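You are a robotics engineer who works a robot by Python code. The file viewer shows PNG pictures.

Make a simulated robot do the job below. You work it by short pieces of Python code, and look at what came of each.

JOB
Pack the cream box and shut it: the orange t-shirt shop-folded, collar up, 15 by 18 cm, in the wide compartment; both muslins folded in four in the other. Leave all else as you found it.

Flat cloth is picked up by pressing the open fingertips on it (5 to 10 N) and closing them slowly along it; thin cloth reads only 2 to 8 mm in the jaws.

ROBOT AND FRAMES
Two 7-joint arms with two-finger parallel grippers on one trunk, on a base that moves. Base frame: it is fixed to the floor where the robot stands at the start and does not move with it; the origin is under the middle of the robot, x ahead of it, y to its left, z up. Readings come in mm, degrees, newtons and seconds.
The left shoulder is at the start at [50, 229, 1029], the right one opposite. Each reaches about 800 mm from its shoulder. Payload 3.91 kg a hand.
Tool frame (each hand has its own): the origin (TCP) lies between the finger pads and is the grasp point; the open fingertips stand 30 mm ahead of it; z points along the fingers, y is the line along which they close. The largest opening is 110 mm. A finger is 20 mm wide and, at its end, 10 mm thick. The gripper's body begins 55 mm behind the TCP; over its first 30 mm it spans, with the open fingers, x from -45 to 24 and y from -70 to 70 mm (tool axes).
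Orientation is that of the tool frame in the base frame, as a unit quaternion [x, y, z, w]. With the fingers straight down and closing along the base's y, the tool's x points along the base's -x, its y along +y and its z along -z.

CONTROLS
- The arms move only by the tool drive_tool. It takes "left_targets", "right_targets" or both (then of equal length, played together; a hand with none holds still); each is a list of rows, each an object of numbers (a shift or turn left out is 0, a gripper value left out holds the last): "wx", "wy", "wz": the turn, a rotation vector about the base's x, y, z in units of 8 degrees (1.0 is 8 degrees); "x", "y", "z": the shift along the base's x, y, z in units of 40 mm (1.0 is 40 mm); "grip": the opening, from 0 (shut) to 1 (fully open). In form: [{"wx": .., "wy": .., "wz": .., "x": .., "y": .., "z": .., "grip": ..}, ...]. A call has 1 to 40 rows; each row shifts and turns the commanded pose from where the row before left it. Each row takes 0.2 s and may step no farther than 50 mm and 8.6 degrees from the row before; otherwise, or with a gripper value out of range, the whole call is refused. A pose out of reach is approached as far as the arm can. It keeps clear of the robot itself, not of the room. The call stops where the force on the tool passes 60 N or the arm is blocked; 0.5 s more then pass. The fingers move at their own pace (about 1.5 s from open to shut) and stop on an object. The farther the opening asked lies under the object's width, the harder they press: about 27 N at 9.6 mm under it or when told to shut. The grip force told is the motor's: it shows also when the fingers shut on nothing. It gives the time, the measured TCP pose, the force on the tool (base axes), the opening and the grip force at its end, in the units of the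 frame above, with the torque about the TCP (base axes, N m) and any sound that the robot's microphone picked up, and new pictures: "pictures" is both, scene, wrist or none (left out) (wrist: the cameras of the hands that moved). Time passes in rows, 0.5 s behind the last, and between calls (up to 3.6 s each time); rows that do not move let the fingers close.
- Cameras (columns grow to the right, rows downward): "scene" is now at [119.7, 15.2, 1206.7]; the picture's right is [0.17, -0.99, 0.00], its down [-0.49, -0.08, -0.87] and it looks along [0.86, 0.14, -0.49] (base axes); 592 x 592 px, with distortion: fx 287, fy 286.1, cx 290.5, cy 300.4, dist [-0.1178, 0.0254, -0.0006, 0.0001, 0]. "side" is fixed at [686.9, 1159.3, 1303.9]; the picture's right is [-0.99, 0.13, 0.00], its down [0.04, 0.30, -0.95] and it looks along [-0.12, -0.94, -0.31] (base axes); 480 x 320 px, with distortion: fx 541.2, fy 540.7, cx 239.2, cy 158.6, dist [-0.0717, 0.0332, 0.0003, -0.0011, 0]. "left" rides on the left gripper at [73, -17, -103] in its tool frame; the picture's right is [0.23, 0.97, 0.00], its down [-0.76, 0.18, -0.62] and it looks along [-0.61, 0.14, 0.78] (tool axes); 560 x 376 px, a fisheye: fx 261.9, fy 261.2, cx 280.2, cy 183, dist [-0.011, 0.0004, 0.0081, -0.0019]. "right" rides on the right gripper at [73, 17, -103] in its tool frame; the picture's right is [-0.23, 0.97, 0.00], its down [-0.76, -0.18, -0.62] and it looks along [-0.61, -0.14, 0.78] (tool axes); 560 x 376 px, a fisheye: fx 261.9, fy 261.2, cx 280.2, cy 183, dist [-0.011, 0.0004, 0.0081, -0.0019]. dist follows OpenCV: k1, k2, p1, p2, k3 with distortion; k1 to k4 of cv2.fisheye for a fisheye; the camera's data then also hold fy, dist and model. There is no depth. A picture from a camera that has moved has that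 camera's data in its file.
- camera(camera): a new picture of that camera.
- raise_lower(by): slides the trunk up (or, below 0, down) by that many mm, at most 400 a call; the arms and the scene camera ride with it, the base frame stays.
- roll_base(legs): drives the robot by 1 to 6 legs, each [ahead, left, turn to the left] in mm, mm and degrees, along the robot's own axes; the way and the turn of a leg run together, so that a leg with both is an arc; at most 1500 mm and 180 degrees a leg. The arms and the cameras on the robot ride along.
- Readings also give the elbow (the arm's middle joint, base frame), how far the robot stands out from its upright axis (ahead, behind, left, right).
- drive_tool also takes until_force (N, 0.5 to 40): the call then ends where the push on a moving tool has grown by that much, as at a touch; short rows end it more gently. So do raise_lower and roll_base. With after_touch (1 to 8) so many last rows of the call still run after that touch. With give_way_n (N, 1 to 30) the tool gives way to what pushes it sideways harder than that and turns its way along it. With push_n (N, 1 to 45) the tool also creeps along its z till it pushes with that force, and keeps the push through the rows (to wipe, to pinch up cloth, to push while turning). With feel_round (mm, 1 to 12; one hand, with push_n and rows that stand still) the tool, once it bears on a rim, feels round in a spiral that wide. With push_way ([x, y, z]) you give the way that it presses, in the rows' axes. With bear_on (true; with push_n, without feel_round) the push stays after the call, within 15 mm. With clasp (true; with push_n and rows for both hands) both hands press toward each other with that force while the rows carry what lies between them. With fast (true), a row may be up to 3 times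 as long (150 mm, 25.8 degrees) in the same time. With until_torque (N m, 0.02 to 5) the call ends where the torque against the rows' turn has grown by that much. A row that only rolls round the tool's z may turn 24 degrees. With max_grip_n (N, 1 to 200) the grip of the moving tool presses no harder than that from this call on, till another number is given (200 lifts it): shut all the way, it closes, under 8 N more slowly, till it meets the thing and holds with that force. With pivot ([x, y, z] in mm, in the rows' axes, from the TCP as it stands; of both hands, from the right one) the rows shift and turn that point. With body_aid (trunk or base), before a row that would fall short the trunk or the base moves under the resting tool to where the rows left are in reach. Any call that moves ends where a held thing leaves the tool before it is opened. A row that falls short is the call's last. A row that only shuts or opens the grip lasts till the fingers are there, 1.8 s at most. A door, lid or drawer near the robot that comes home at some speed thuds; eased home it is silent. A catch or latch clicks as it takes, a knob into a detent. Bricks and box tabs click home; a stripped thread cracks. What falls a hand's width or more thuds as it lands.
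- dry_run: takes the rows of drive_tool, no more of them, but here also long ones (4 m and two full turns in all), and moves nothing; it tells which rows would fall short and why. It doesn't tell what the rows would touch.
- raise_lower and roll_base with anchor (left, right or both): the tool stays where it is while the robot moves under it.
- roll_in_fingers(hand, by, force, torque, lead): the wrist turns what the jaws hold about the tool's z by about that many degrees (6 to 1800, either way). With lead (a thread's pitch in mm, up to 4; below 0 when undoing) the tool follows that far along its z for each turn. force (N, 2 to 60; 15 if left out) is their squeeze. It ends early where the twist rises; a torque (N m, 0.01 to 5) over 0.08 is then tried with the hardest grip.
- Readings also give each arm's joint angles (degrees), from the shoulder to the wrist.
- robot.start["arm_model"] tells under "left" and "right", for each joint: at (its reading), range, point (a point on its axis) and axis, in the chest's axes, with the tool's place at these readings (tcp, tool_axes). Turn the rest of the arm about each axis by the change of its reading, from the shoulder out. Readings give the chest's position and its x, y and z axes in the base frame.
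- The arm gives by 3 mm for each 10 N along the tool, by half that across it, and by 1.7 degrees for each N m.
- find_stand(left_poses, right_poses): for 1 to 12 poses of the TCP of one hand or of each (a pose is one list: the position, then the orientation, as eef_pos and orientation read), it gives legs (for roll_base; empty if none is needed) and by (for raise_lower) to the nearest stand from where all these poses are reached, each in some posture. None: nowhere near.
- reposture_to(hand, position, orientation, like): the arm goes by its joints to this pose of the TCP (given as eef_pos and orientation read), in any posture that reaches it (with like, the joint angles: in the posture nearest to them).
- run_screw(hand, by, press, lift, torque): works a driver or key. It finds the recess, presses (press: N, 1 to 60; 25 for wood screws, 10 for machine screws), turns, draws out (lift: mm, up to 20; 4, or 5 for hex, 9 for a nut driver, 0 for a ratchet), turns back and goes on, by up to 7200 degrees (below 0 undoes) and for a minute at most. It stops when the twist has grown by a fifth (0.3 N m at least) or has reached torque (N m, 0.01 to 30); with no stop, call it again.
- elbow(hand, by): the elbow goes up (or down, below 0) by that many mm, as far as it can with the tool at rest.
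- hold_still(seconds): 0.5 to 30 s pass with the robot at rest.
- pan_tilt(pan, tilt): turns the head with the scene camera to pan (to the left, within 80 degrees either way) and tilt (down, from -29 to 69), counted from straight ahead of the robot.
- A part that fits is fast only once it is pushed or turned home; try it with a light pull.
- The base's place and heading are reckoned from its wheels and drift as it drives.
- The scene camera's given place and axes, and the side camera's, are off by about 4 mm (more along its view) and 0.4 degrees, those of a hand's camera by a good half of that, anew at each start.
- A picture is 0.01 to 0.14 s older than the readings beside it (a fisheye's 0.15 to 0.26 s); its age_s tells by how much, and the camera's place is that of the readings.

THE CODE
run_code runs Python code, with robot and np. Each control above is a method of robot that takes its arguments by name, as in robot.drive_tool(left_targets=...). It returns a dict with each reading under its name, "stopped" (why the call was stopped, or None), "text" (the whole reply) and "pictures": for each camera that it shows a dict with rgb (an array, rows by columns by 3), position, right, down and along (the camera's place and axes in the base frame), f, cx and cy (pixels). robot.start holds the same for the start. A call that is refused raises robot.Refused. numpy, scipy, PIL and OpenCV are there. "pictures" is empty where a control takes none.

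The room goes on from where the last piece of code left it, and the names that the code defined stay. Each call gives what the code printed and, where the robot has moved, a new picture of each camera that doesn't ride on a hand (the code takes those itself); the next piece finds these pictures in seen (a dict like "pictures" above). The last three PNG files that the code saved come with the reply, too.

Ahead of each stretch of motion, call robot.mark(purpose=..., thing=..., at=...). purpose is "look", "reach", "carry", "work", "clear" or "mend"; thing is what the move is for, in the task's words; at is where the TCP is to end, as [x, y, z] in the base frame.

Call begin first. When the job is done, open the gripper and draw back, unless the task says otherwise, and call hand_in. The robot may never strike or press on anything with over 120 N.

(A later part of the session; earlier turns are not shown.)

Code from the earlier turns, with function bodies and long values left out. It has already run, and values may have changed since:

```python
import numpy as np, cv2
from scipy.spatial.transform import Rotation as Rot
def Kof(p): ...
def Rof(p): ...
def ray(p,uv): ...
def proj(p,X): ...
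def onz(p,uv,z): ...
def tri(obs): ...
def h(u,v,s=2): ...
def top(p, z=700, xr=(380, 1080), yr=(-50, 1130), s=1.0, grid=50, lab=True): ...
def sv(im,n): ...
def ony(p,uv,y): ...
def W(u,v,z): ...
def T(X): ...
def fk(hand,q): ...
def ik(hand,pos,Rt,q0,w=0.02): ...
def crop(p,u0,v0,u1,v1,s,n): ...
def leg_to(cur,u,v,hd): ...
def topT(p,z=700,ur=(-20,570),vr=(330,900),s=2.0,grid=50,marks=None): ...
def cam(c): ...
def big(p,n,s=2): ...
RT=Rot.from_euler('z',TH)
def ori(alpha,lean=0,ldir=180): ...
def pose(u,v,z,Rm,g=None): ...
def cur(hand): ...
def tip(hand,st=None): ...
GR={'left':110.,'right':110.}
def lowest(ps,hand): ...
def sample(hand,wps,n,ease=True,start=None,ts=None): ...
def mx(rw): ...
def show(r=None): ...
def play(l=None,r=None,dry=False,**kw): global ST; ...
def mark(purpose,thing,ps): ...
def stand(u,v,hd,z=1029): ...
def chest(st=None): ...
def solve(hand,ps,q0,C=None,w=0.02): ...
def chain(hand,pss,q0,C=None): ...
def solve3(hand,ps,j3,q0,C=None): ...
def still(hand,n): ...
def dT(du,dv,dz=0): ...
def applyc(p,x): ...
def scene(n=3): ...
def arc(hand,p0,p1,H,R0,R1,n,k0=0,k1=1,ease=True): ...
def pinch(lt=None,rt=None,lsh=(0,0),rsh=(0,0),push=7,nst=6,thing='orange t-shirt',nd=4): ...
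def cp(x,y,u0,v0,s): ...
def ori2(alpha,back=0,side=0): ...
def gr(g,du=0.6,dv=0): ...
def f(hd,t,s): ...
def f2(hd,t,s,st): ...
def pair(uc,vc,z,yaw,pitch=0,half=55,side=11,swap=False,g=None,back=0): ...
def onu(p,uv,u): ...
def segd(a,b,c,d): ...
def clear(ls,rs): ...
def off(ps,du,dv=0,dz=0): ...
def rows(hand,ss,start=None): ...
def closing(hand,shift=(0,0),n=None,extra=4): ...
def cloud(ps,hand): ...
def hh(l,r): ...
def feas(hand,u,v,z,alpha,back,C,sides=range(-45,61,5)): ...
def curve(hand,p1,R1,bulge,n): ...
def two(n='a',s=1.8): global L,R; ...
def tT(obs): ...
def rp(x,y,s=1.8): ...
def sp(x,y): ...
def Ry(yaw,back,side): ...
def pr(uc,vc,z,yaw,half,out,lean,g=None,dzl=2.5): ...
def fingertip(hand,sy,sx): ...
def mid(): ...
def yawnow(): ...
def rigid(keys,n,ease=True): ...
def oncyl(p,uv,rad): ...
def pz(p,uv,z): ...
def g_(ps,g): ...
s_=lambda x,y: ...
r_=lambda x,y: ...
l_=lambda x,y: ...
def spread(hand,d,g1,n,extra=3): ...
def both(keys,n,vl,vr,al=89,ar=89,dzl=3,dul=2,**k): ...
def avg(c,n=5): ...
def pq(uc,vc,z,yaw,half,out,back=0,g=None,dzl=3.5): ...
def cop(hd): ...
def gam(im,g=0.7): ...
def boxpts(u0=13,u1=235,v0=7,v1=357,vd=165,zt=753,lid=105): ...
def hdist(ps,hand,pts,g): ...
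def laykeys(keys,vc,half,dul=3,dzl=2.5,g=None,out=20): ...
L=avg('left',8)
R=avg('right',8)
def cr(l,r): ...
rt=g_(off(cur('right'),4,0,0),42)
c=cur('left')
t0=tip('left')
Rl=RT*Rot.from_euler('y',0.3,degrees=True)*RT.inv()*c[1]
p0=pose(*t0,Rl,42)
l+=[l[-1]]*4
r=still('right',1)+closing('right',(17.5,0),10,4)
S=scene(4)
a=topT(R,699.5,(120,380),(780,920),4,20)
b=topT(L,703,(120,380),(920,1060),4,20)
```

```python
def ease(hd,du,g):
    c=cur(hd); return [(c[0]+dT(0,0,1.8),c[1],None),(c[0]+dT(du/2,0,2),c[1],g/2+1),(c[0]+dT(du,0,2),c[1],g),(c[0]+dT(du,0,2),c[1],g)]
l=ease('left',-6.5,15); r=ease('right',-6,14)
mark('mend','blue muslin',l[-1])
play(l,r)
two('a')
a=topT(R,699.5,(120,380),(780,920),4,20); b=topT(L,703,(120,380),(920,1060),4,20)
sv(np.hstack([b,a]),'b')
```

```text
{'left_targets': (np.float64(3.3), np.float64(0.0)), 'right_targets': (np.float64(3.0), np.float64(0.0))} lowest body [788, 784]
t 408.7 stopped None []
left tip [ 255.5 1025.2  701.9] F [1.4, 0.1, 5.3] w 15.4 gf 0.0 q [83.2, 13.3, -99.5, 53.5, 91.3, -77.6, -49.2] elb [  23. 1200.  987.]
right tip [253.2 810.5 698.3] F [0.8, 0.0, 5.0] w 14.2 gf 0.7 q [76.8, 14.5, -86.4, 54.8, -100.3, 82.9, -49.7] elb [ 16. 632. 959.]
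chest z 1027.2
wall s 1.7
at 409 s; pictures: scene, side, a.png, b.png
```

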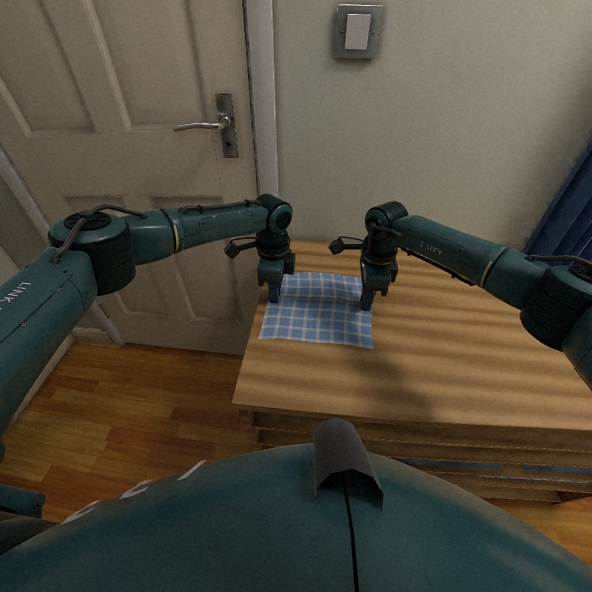

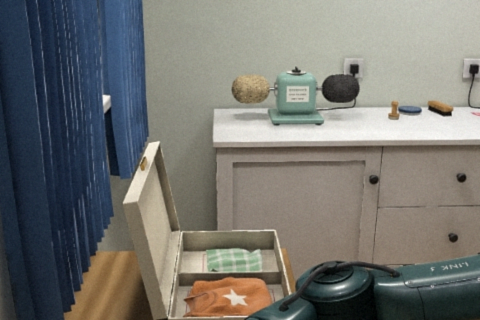

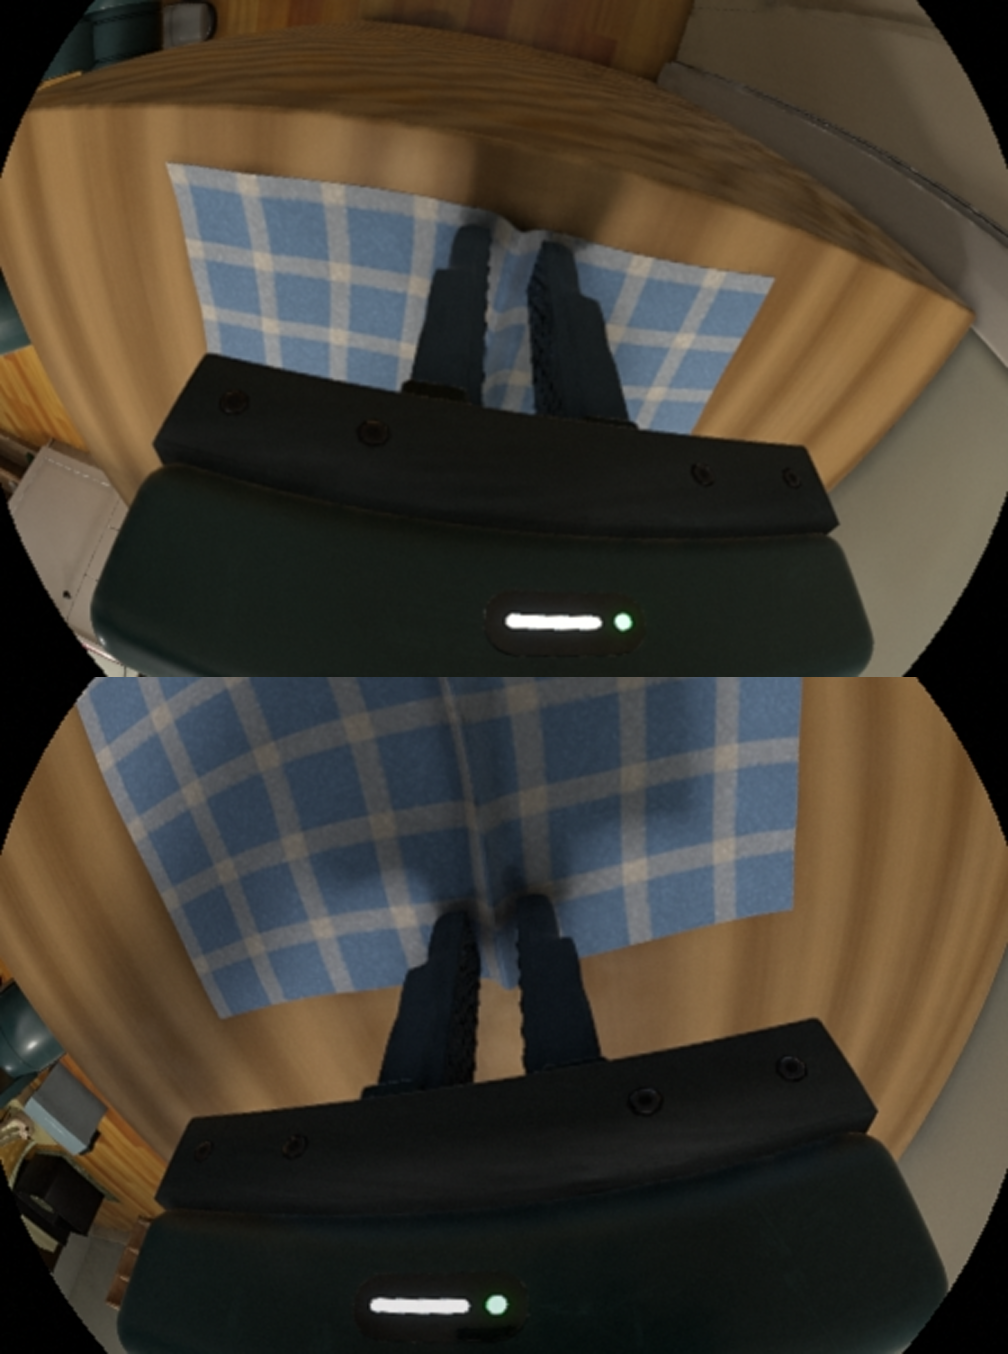

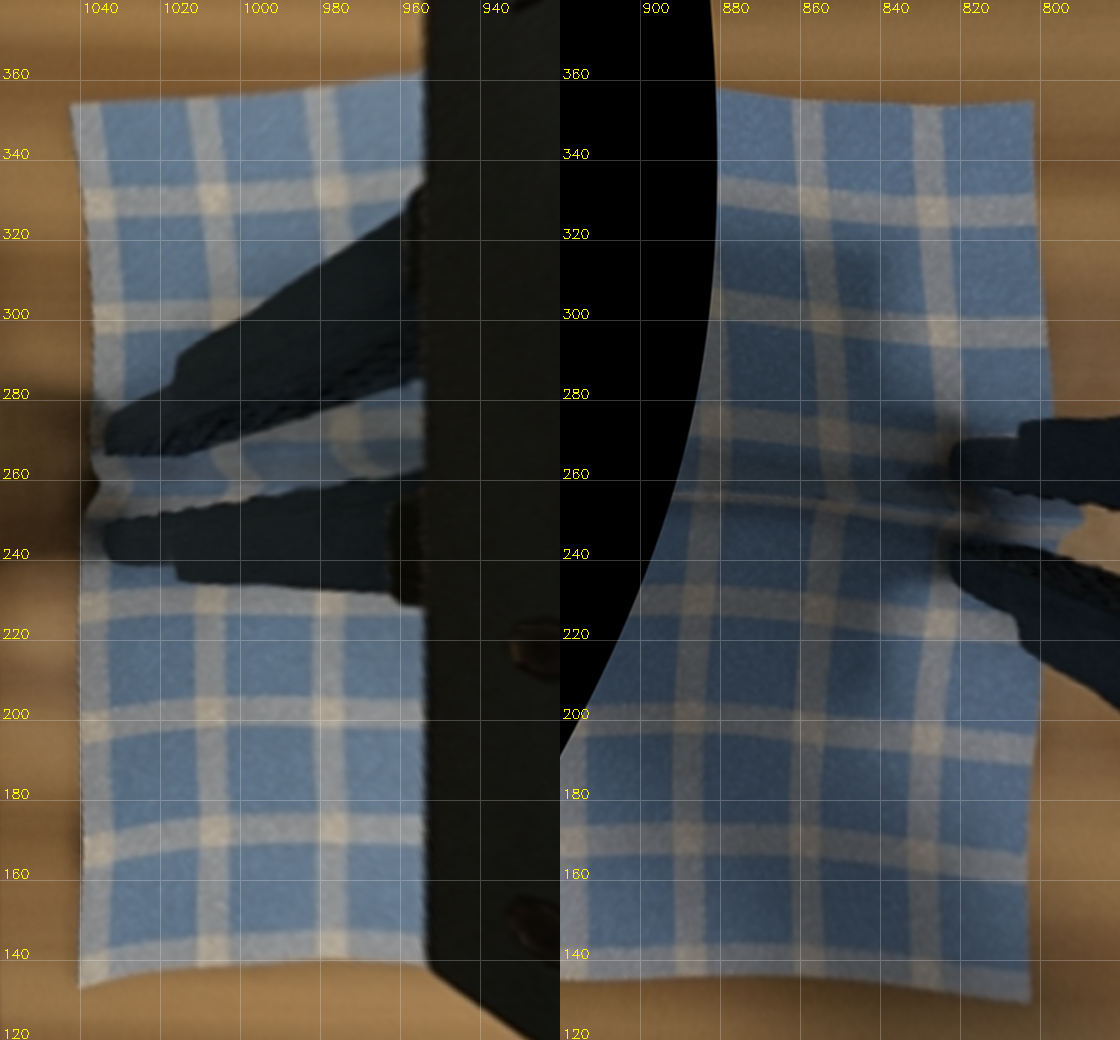

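```python
def ease(hd,du,g):
    c=cur(hd); g0=GR[hd]; return [(c[0]+dT(0,0,5.5),c[1],None),(c[0]+dT(0,0,6),c[1],None),(c[0]+dT(du/2,0,6),c[1],(g+g0)/2),(c[0]+dT(du,0,6),c[1],g)]
l=ease('left',-5.5,26); r=ease('right',-4.5,23.5)
mark('mend','blue muslin',l[-1])
play(l,r)
two('a')
a=topT(R,699.5,(120,380),(780,920),4,20); b=topT(L,703,(120,380),(920,1060),4,20)
sv(np.hstack([b,a]),'b')
```

```text
{'left_targets': (np.float64(5.5), np.float64(0.0)), 'right_targets': (np.float64(5.5), np.float64(0.0))} lowest body [792, 788]
t 409.8 stopped None []
left tip [ 250.  1024.9  705.7] F [-0.1, 0.4, 0.6] w 26.2 gf 0.1 q [83.6, 14.5, -99.3, 56.3, 91.1, -78.1, -47.7] elb [  22. 1206.  990.]
right tip [247.9 810.2 702.3] F [-0.3, 0.3, -0.1] w 23.4 gf 0.1 q [77.1, 15.6, -86.4, 57.3, -100.2, 83.6, -48.1] elb [ 14. 626. 960.]
chest z 1027.1
wall s 1.0
at 410 s; pictures: scene, side, a.png, b.png
```

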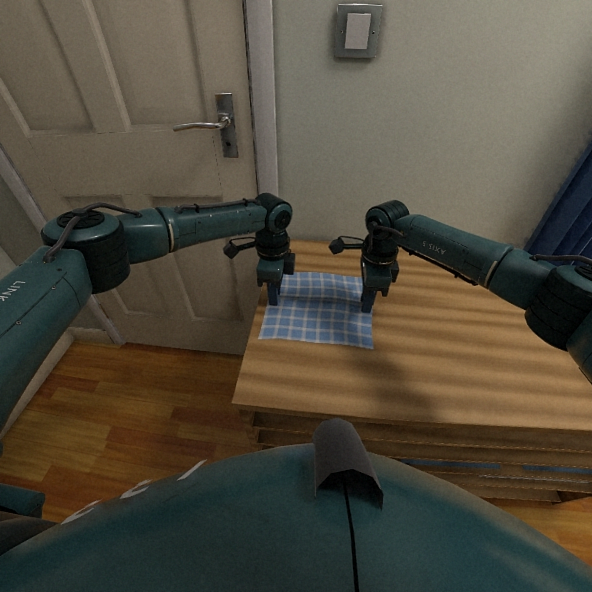

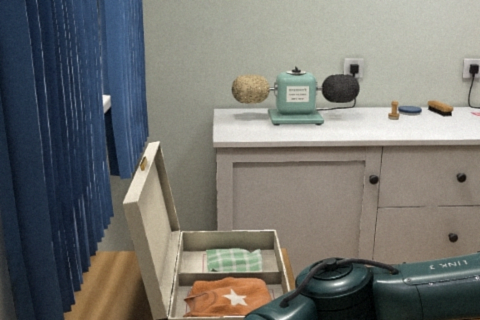

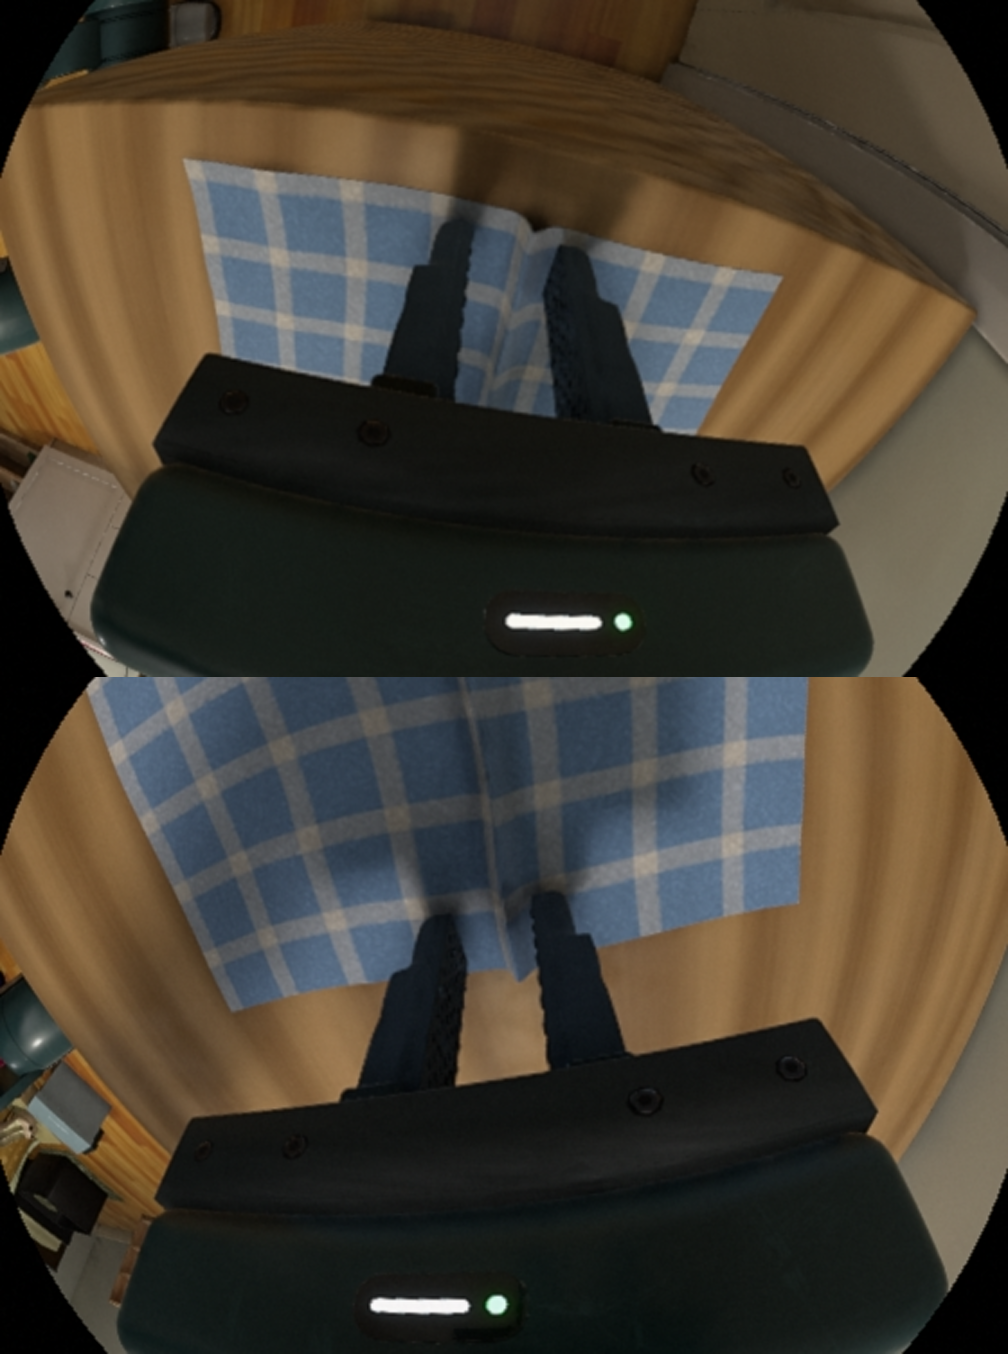

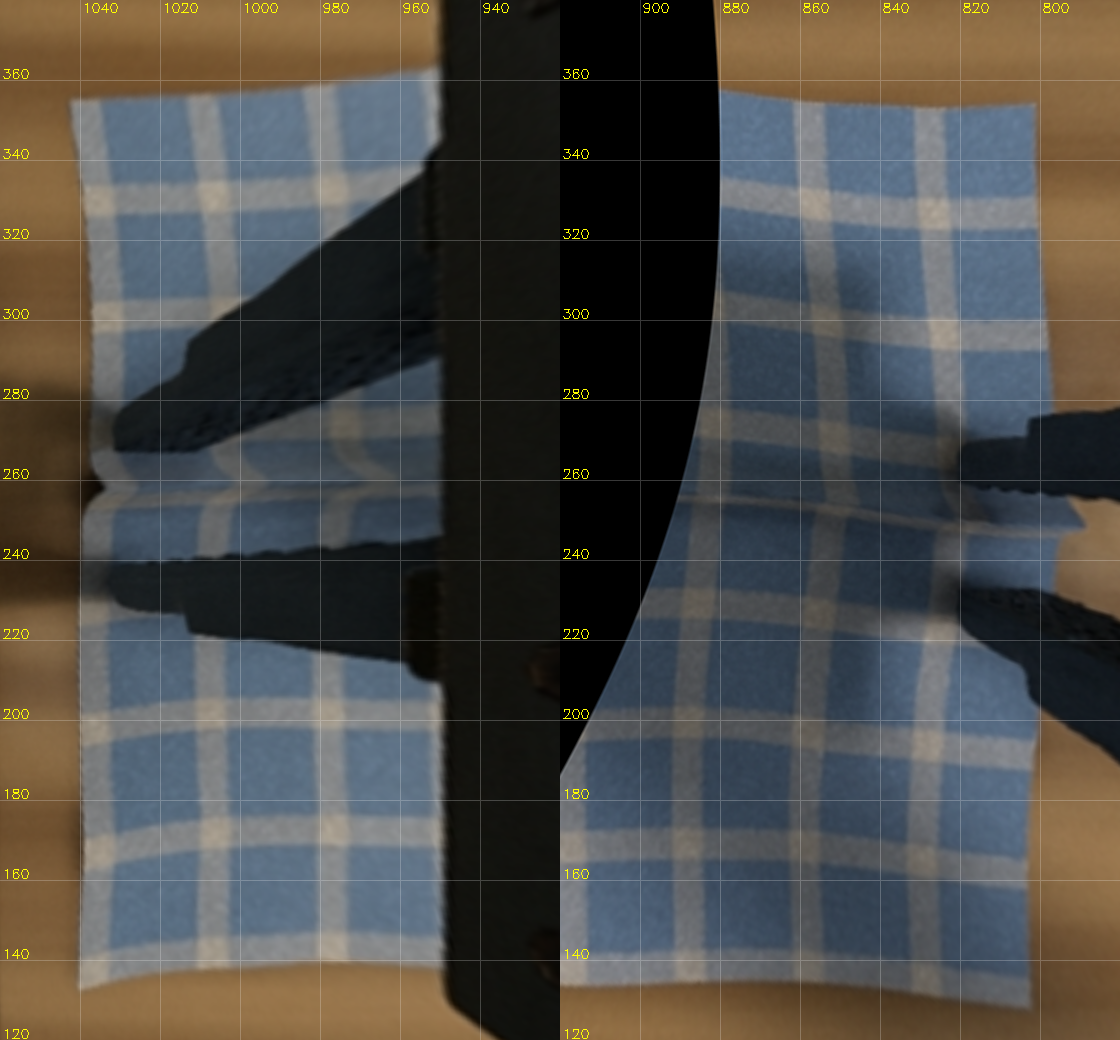

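```python
l=still('left',4)+closing('left',(11.5,0),6,4); r=still('right',4)+closing('right',(10.6,0),6,4)
r=still('right',5)+closing('right',(10.5,0),5,4)
mark('work','blue muslin',l[-1])
play(l,r,push_n=8,push_way=[0,0,-1])
two('a')
a=topT(R,699.5,(120,380),(780,920),4,20); b=topT(L,703,(120,380),(920,1060),4,20)
sv(np.hstack([b,a]),'b')
```

```text
{'left_targets': (np.float64(1.9), np.float64(0.0)), 'right_targets': (np.float64(2.1), np.float64(0.0))} lowest body [790, 787]
t 412.8 stopped None []
left tip [ 260.6 1024.4  701.7] F [-1.9, 0.2, 8.5] w 1.9 gf 26.4 q [82.6, 12.2, -98.5, 50.8, 91.0, -78.0, -51.0] elb [  24. 1194.  985.]
right tip [258.1 810.4 698.2] F [-1.6, -0.6, 8.3] w 1.9 gf 26.2 q [77.0, 13.1, -86.5, 51.9, -100.3, 83.0, -50.6] elb [ 17. 639. 959.]
chest z 1027.2
wall s 2.9
at 413 s; pictures: scene, side, a.png, b.png
```

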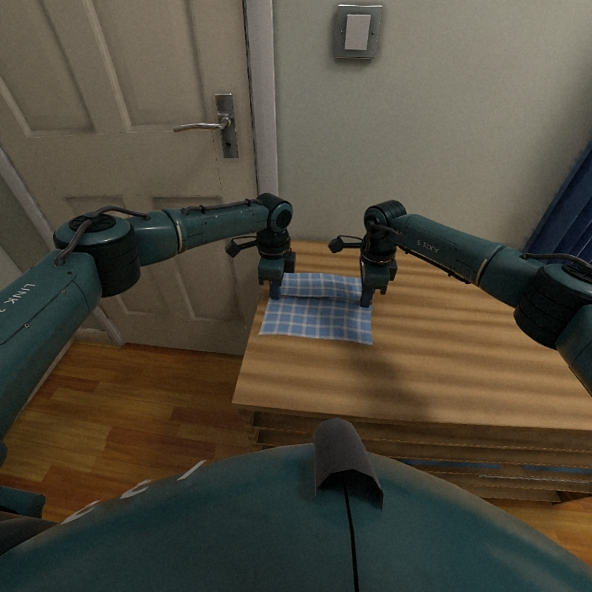

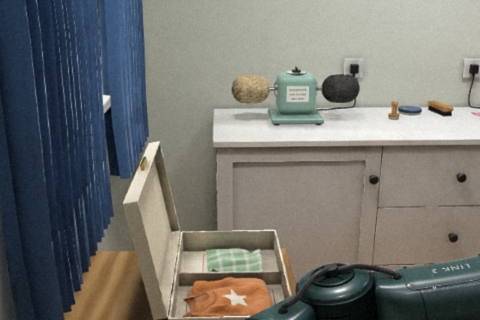

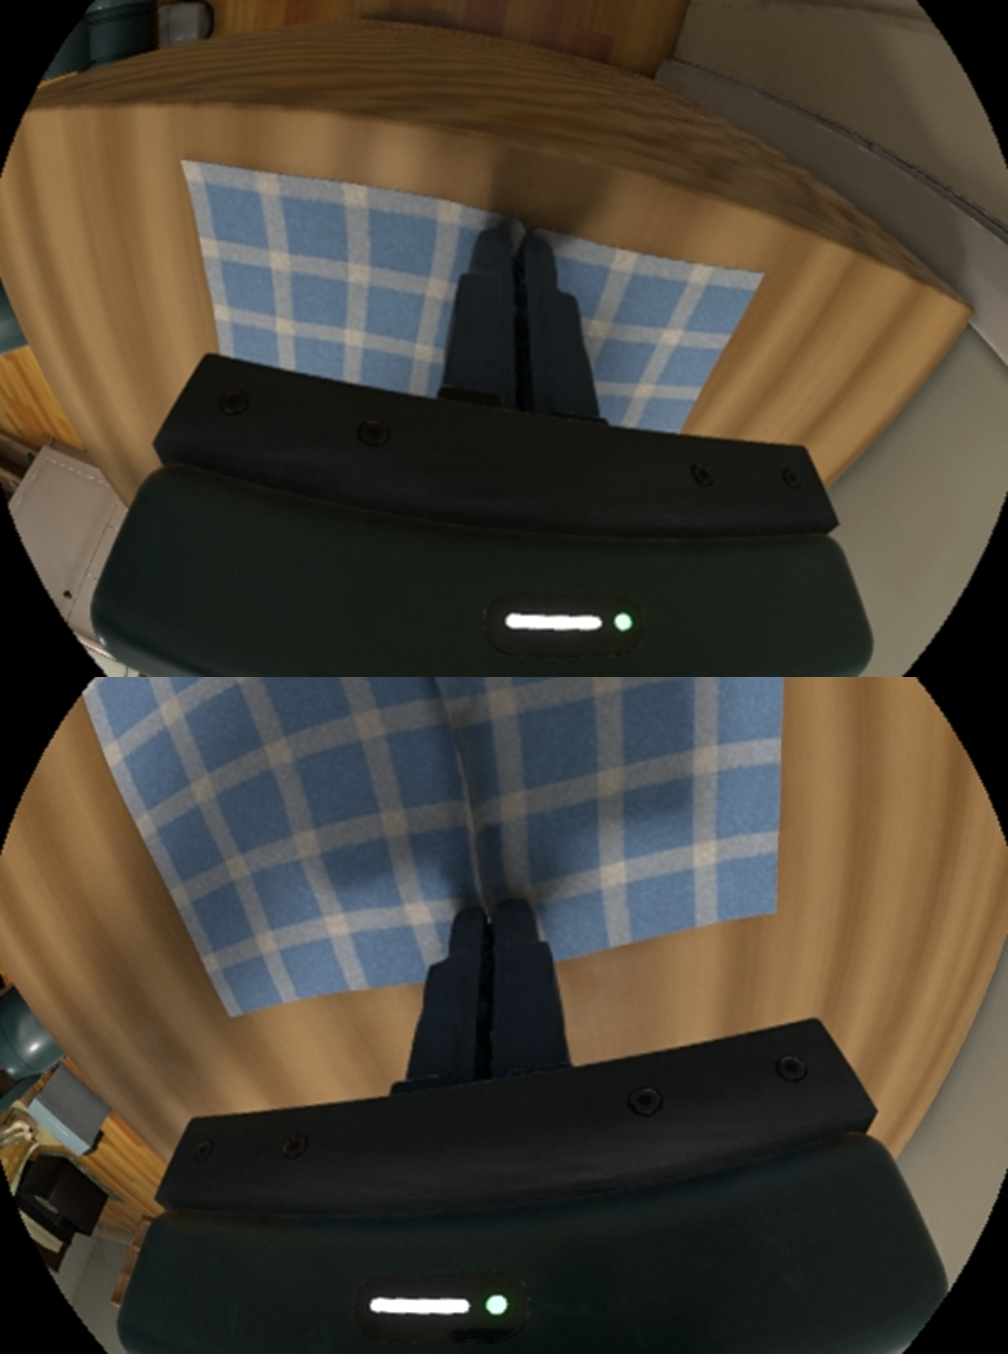

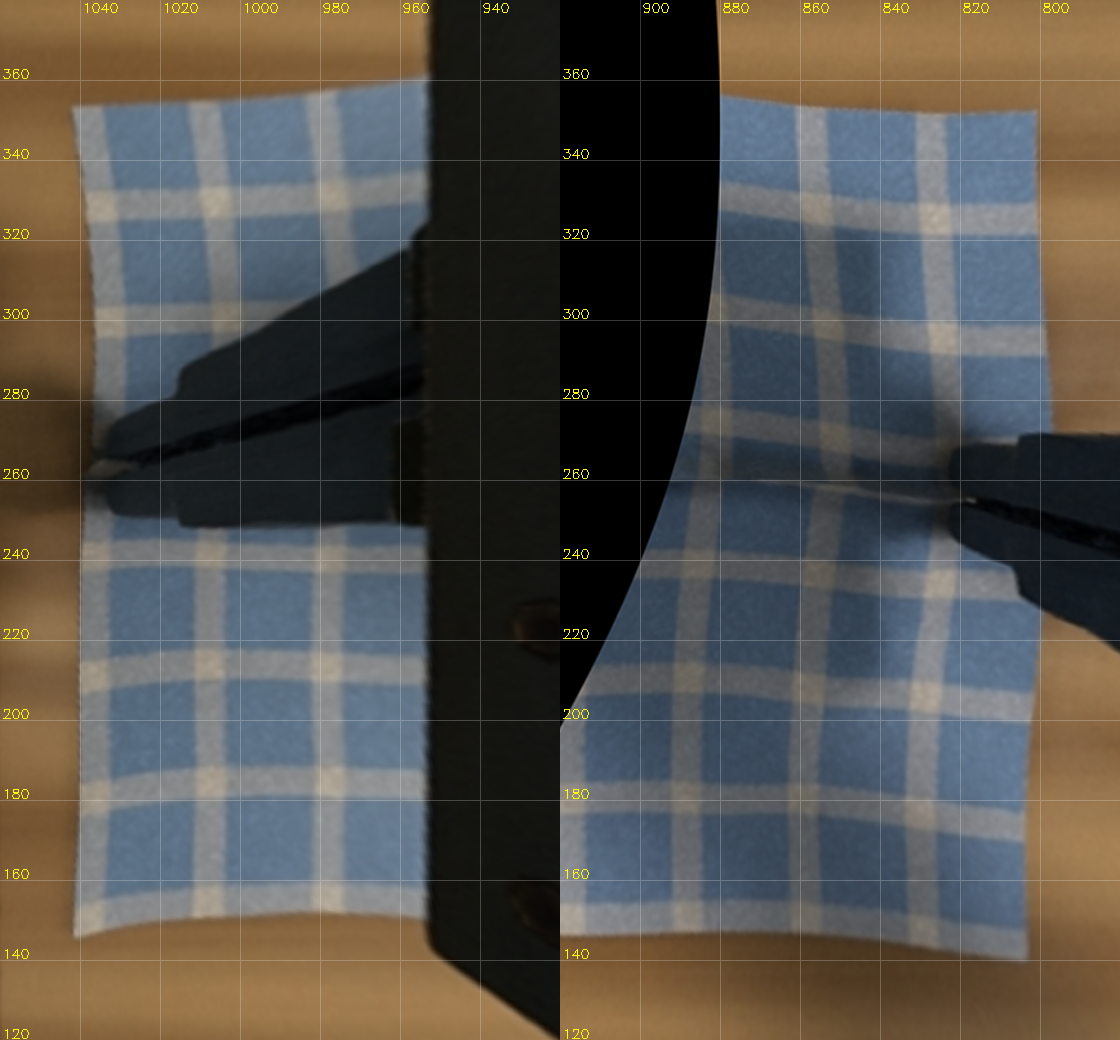

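```python
m=mid(); print(m)
l,r=rigid([(m[0],m[1],838,0,0)],10)
l=[g_(off(p,0,0.1*(i+1)),0) for i,p in enumerate(l)]; r=[g_(p,0) for p in r]
GR['left']=GR['right']=5
mark('work','blue muslin',l[-1])
play(l,r)
two('a'); S=scene(4)
sv(cv2.resize(gam(S['rgb'][210:350,240:420]),None,fx=6,fy=6,interpolation=cv2.INTER_CUBIC),'c')
```

```text
[259.36906342 917.37370965 699.95051005]
{'left_targets': (np.float64(21.6), np.float64(0.0)), 'right_targets': (np.float64(21.6), np.float64(0.0))} lowest body [792, 789]
t 415.2 stopped None []
left tip [ 260.7 1025.7  835.3] F [0.2, -0.6, 0.5] w 1.9 gf 26.5 q [94.9, 14.6, -94.1, 55.7, 95.9, -90.7, -48.8] elb [  23. 1207. 1052.]
right tip [258.3 810.2 831.9] F [0.0, 0.7, 0.1] w 1.9 gf 27.2 q [88.8, 15.1, -82.0, 56.8, -94.9, 96.1, -48.7] elb [  22.  629. 1023.]
chest z 1027.0
wall s 3.6
at 416 s; pictures: scene, side, a.png, c.png
```

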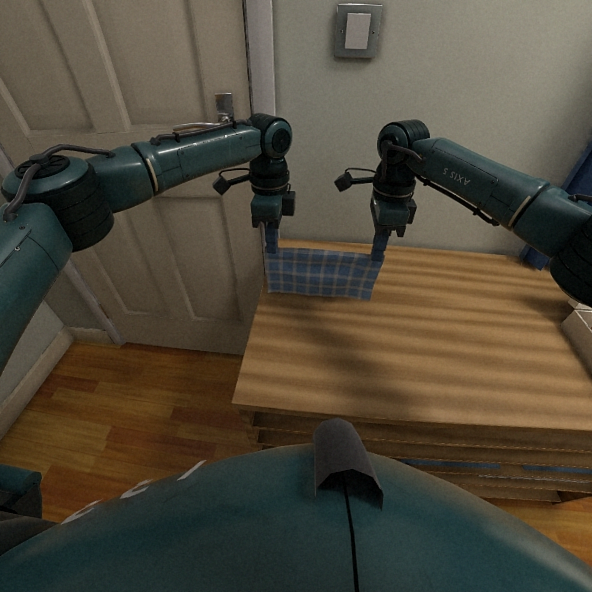

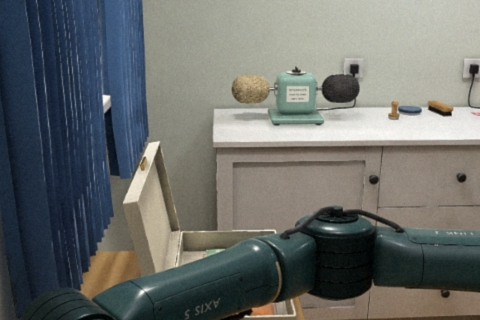

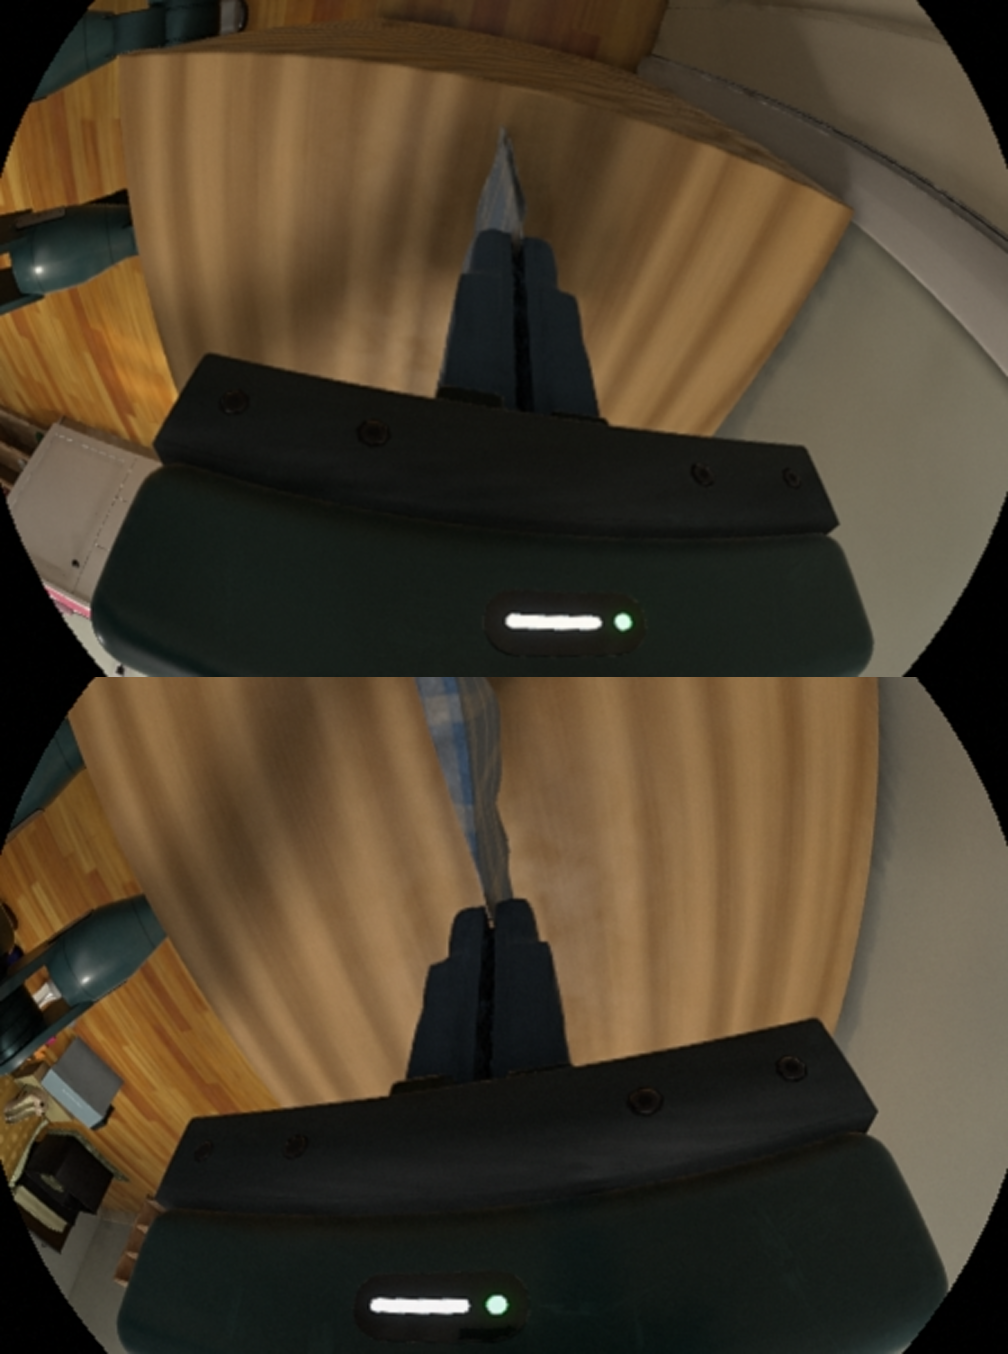

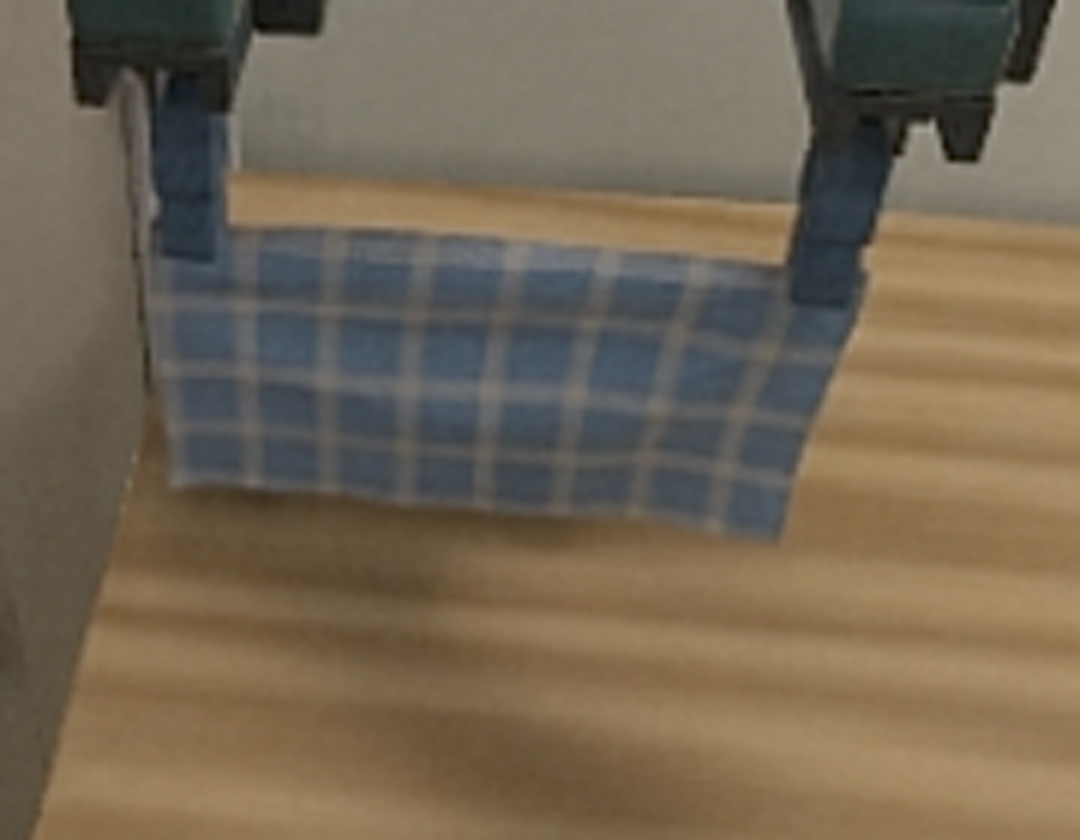

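```python
keys=[(234,818,2),(198,800,7),(152,773,14),(102,742,21),(62,712,26)]
l,r=both(keys,20,1026,810.2,al=90,ar=90,dzl=3.4,dul=2.5)
mark('work','blue muslin',l[-1])
play(l,r)
two('a')
a=topT(R,700.5,(20,220),(780,920),4,20); b=topT(L,704,(20,220),(920,1060),4,20)
sv(np.hstack([b,a]),'b')
```

```text
{'left_targets': (np.float64(19.4), np.float64(2.4)), 'right_targets': (np.float64(19.4), np.float64(2.4))} lowest body [761, 758]
t 420.7 stopped None []
left tip [  64.2 1026.1  714.4] F [-0.4, -1.6, 0.6] w 1.9 gf 26.5 q [85.9, 35.4, -110.7, 128.7, 46.3, -79.0, 12.7] elb [ -18. 1313.  999.]
right tip [ 62.  810.6 710.8] F [-0.1, 3.1, 0.1] w 1.9 gf 27.4 q [71.4, 38.5, -96.8, 128.9, -138.9, 86.9, 4.3] elb [-41. 513. 941.]
chest z 1024.9
wall s 5.5
at 421 s; pictures: scene, side, a.png, b.png
```

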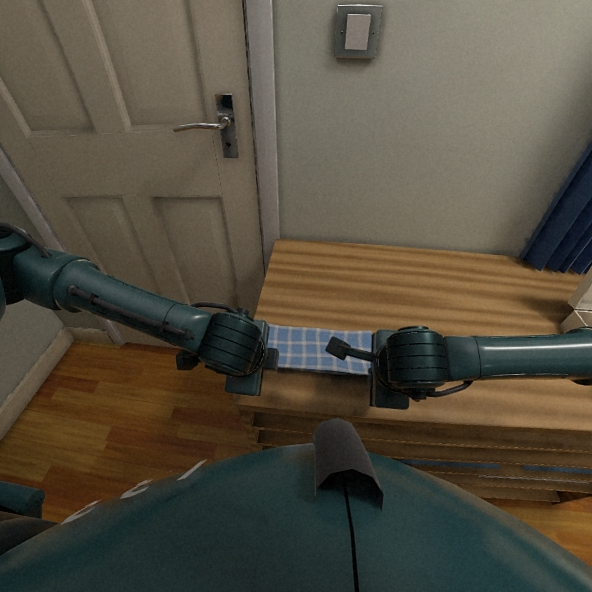

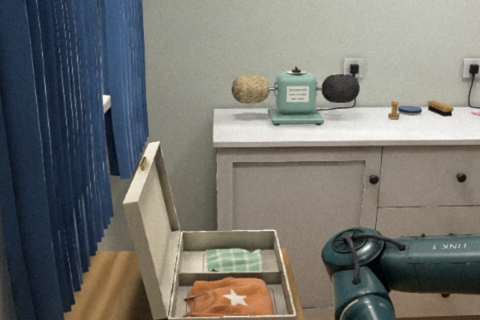

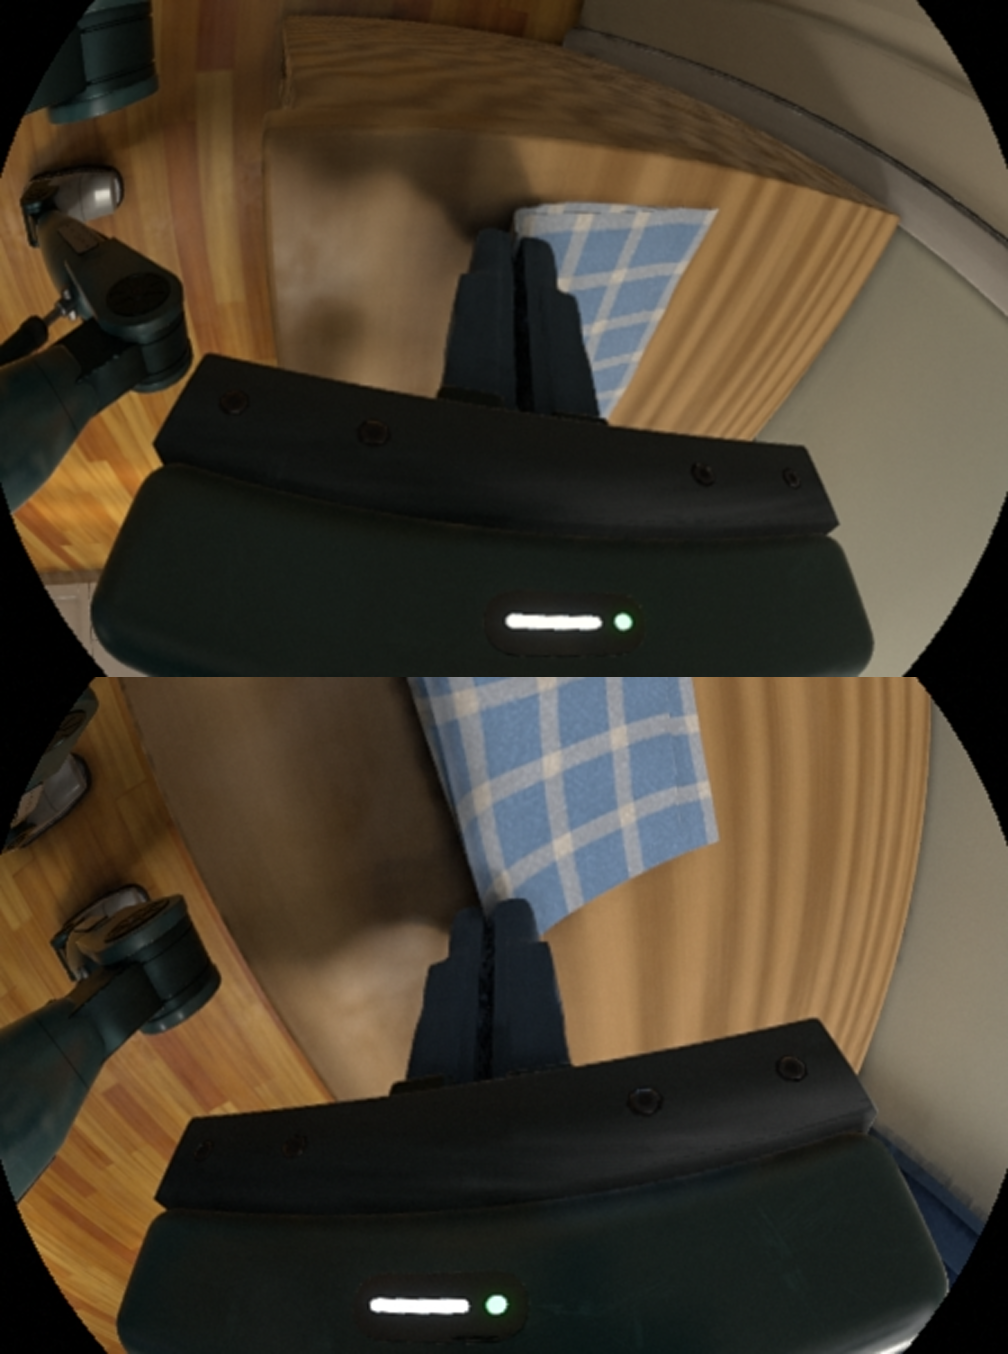

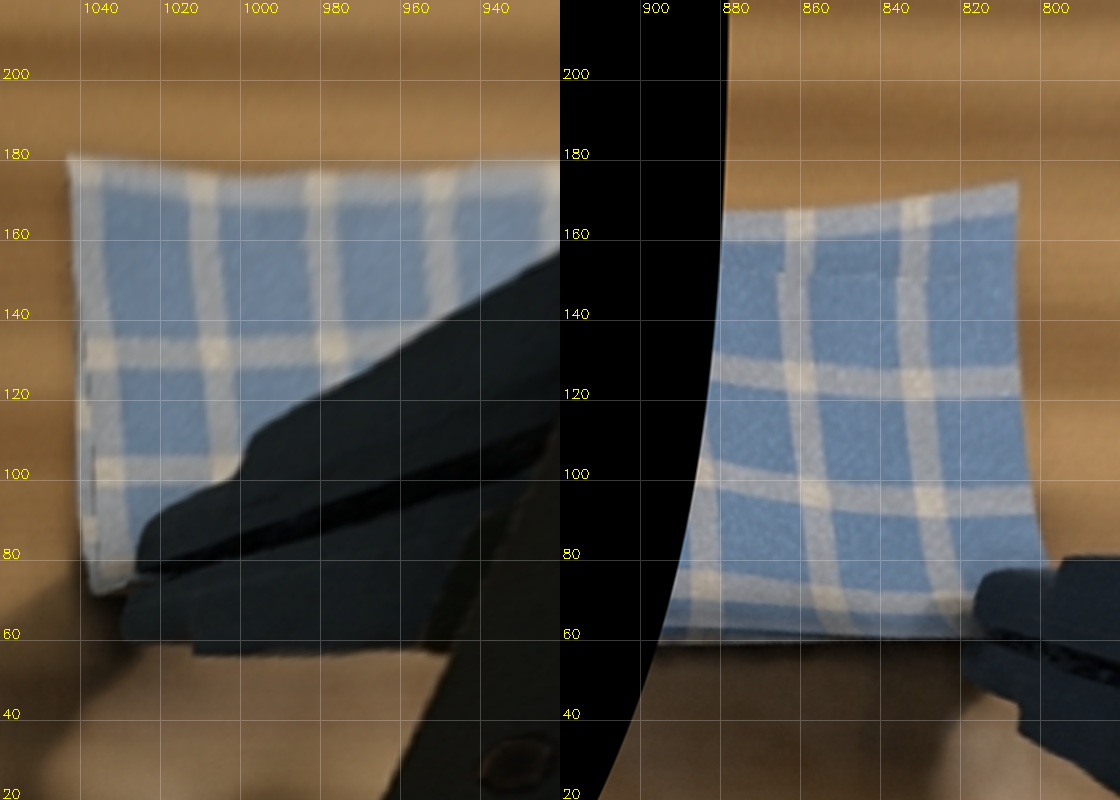

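```python
lw=[g_(off(cur('left'),-2,-1,2),12),g_(off(cur('left'),-8,-1,6),24),pose(52,1024,745,ori2(90,20,0),26),pose(115,1005,775,Ry(-35,8,8),33),pose(160,950,768,Ry(-72,2,17),40),pose(168,921,748,Ry(-90,0,20),40)]
rw=[g_(off(cur('right'),-2,1,2),12),g_(off(cur('right'),-8,1,6),24),pose(50,812,741,ori2(90,20,0),26),pose(45,835,771,Ry(-35,8,-8),33),pose(55,890,764,Ry(-72,2,-17),40),pose(64,921,744,Ry(-90,0,-20),40)]
ts=np.array([2,5,8,14,20,24])/24
l=sample('left',lw,24,ease=False,ts=ts); r=sample('right',rw,24,ease=False,ts=ts)
play(l,r,dry=True); clear(lw[2:],rw[2:]); print([round(hh(a,b)) for a,b in zip(l,r)])
```

```text
{'left_targets': (np.float64(17.1), np.float64(6.6)), 'right_targets': (np.float64(10.5), np.float64(6.3))} lowest body [761, 757]
every row is in reach
[  90.   37. -106.  130.   59.  -80.    8.] 0 [  75.   39.  -92.  130. -126.   90.    2.] 0 fore-L/hand-R 212.0 hand-L/fore-R 212.0 fore/fore 212.0 up 428.0 427.0
[ 87.  37. -92. 105.  89. -76. -58.] 0 [  74.   35.  -82.  125. -112.   94.   32.] 0 fore-L/hand-R 243.0 hand-L/fore-R 240.0 fore/fore 244.0 up 426.0 458.0
[  83.   14.  -88.   67.  101.  -92. -109.] 0 [  68.   24.  -79.  121. -124.   99.   72.] 0 fore-L/hand-R 231.0 hand-L/fore-R 236.0 fore/fore 237.0 up 317.0 432.0
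[  83.   -0.  -90.   47.  100.  -98. -132.] 0 [  64.   16.  -80.  115. -132.  103.   90.] 0 fore-L/hand-R 175.0 hand-L/fore-R 237.0 fore/fore 176.0 up 211.0 366.0
[49, 48, 48, 48, 48, 48, 48, 48, 50, 50, 50, 50, 50, 51, 48, 43, 38, 33, 31, 31, 30, 29, 29, 31]
at 421 s; pictures: scene, side
```

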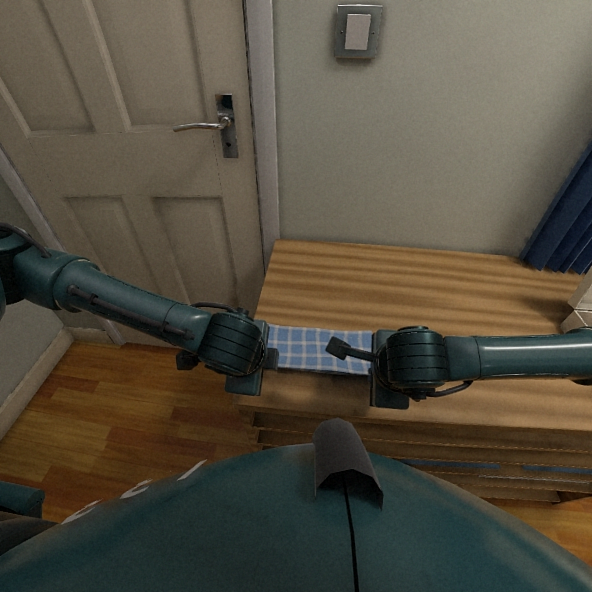

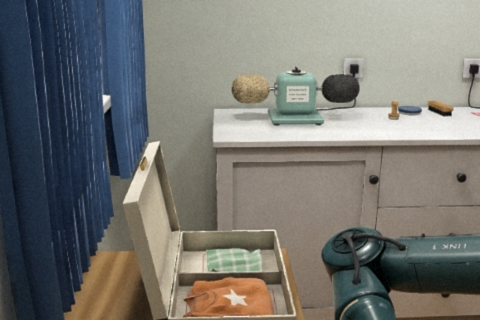

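```python
mark('clear','blue muslin',l[8])
play(l[:9],r[:9]); lrest,rrest=l[9:],r[9:]
two('a')
a=topT(R,700.5,(20,220),(780,920),4,20); b=topT(L,704,(20,220),(920,1060),4,20)
sv(np.hstack([b,a]),'b')
```

```text
{'left_targets': (np.float64(10.4), np.float64(6.6)), 'right_targets': (np.float64(10.2), np.float64(6.0))} lowest body [761, 757]
t 423.0 stopped None []
left tip [  55.5 1022.1  753.1] F [0.0, 0.0, 0.6] w 26.9 gf 0.1 q [91.2, 38.7, -104.8, 128.7, 63.7, -76.4, -1.6] elb [ -27. 1327. 1025.]
right tip [ 49.6 812.2 747.9] F [-0.2, 1.1, 0.1] w 26.9 gf 0.0 q [74.8, 38.6, -89.4, 129.4, -123.3, 90.9, 5.8] elb [-36. 513. 958.]
chest z 1024.8
wall s 1.8
at 423 s; pictures: scene, side, a.png, b.png
```

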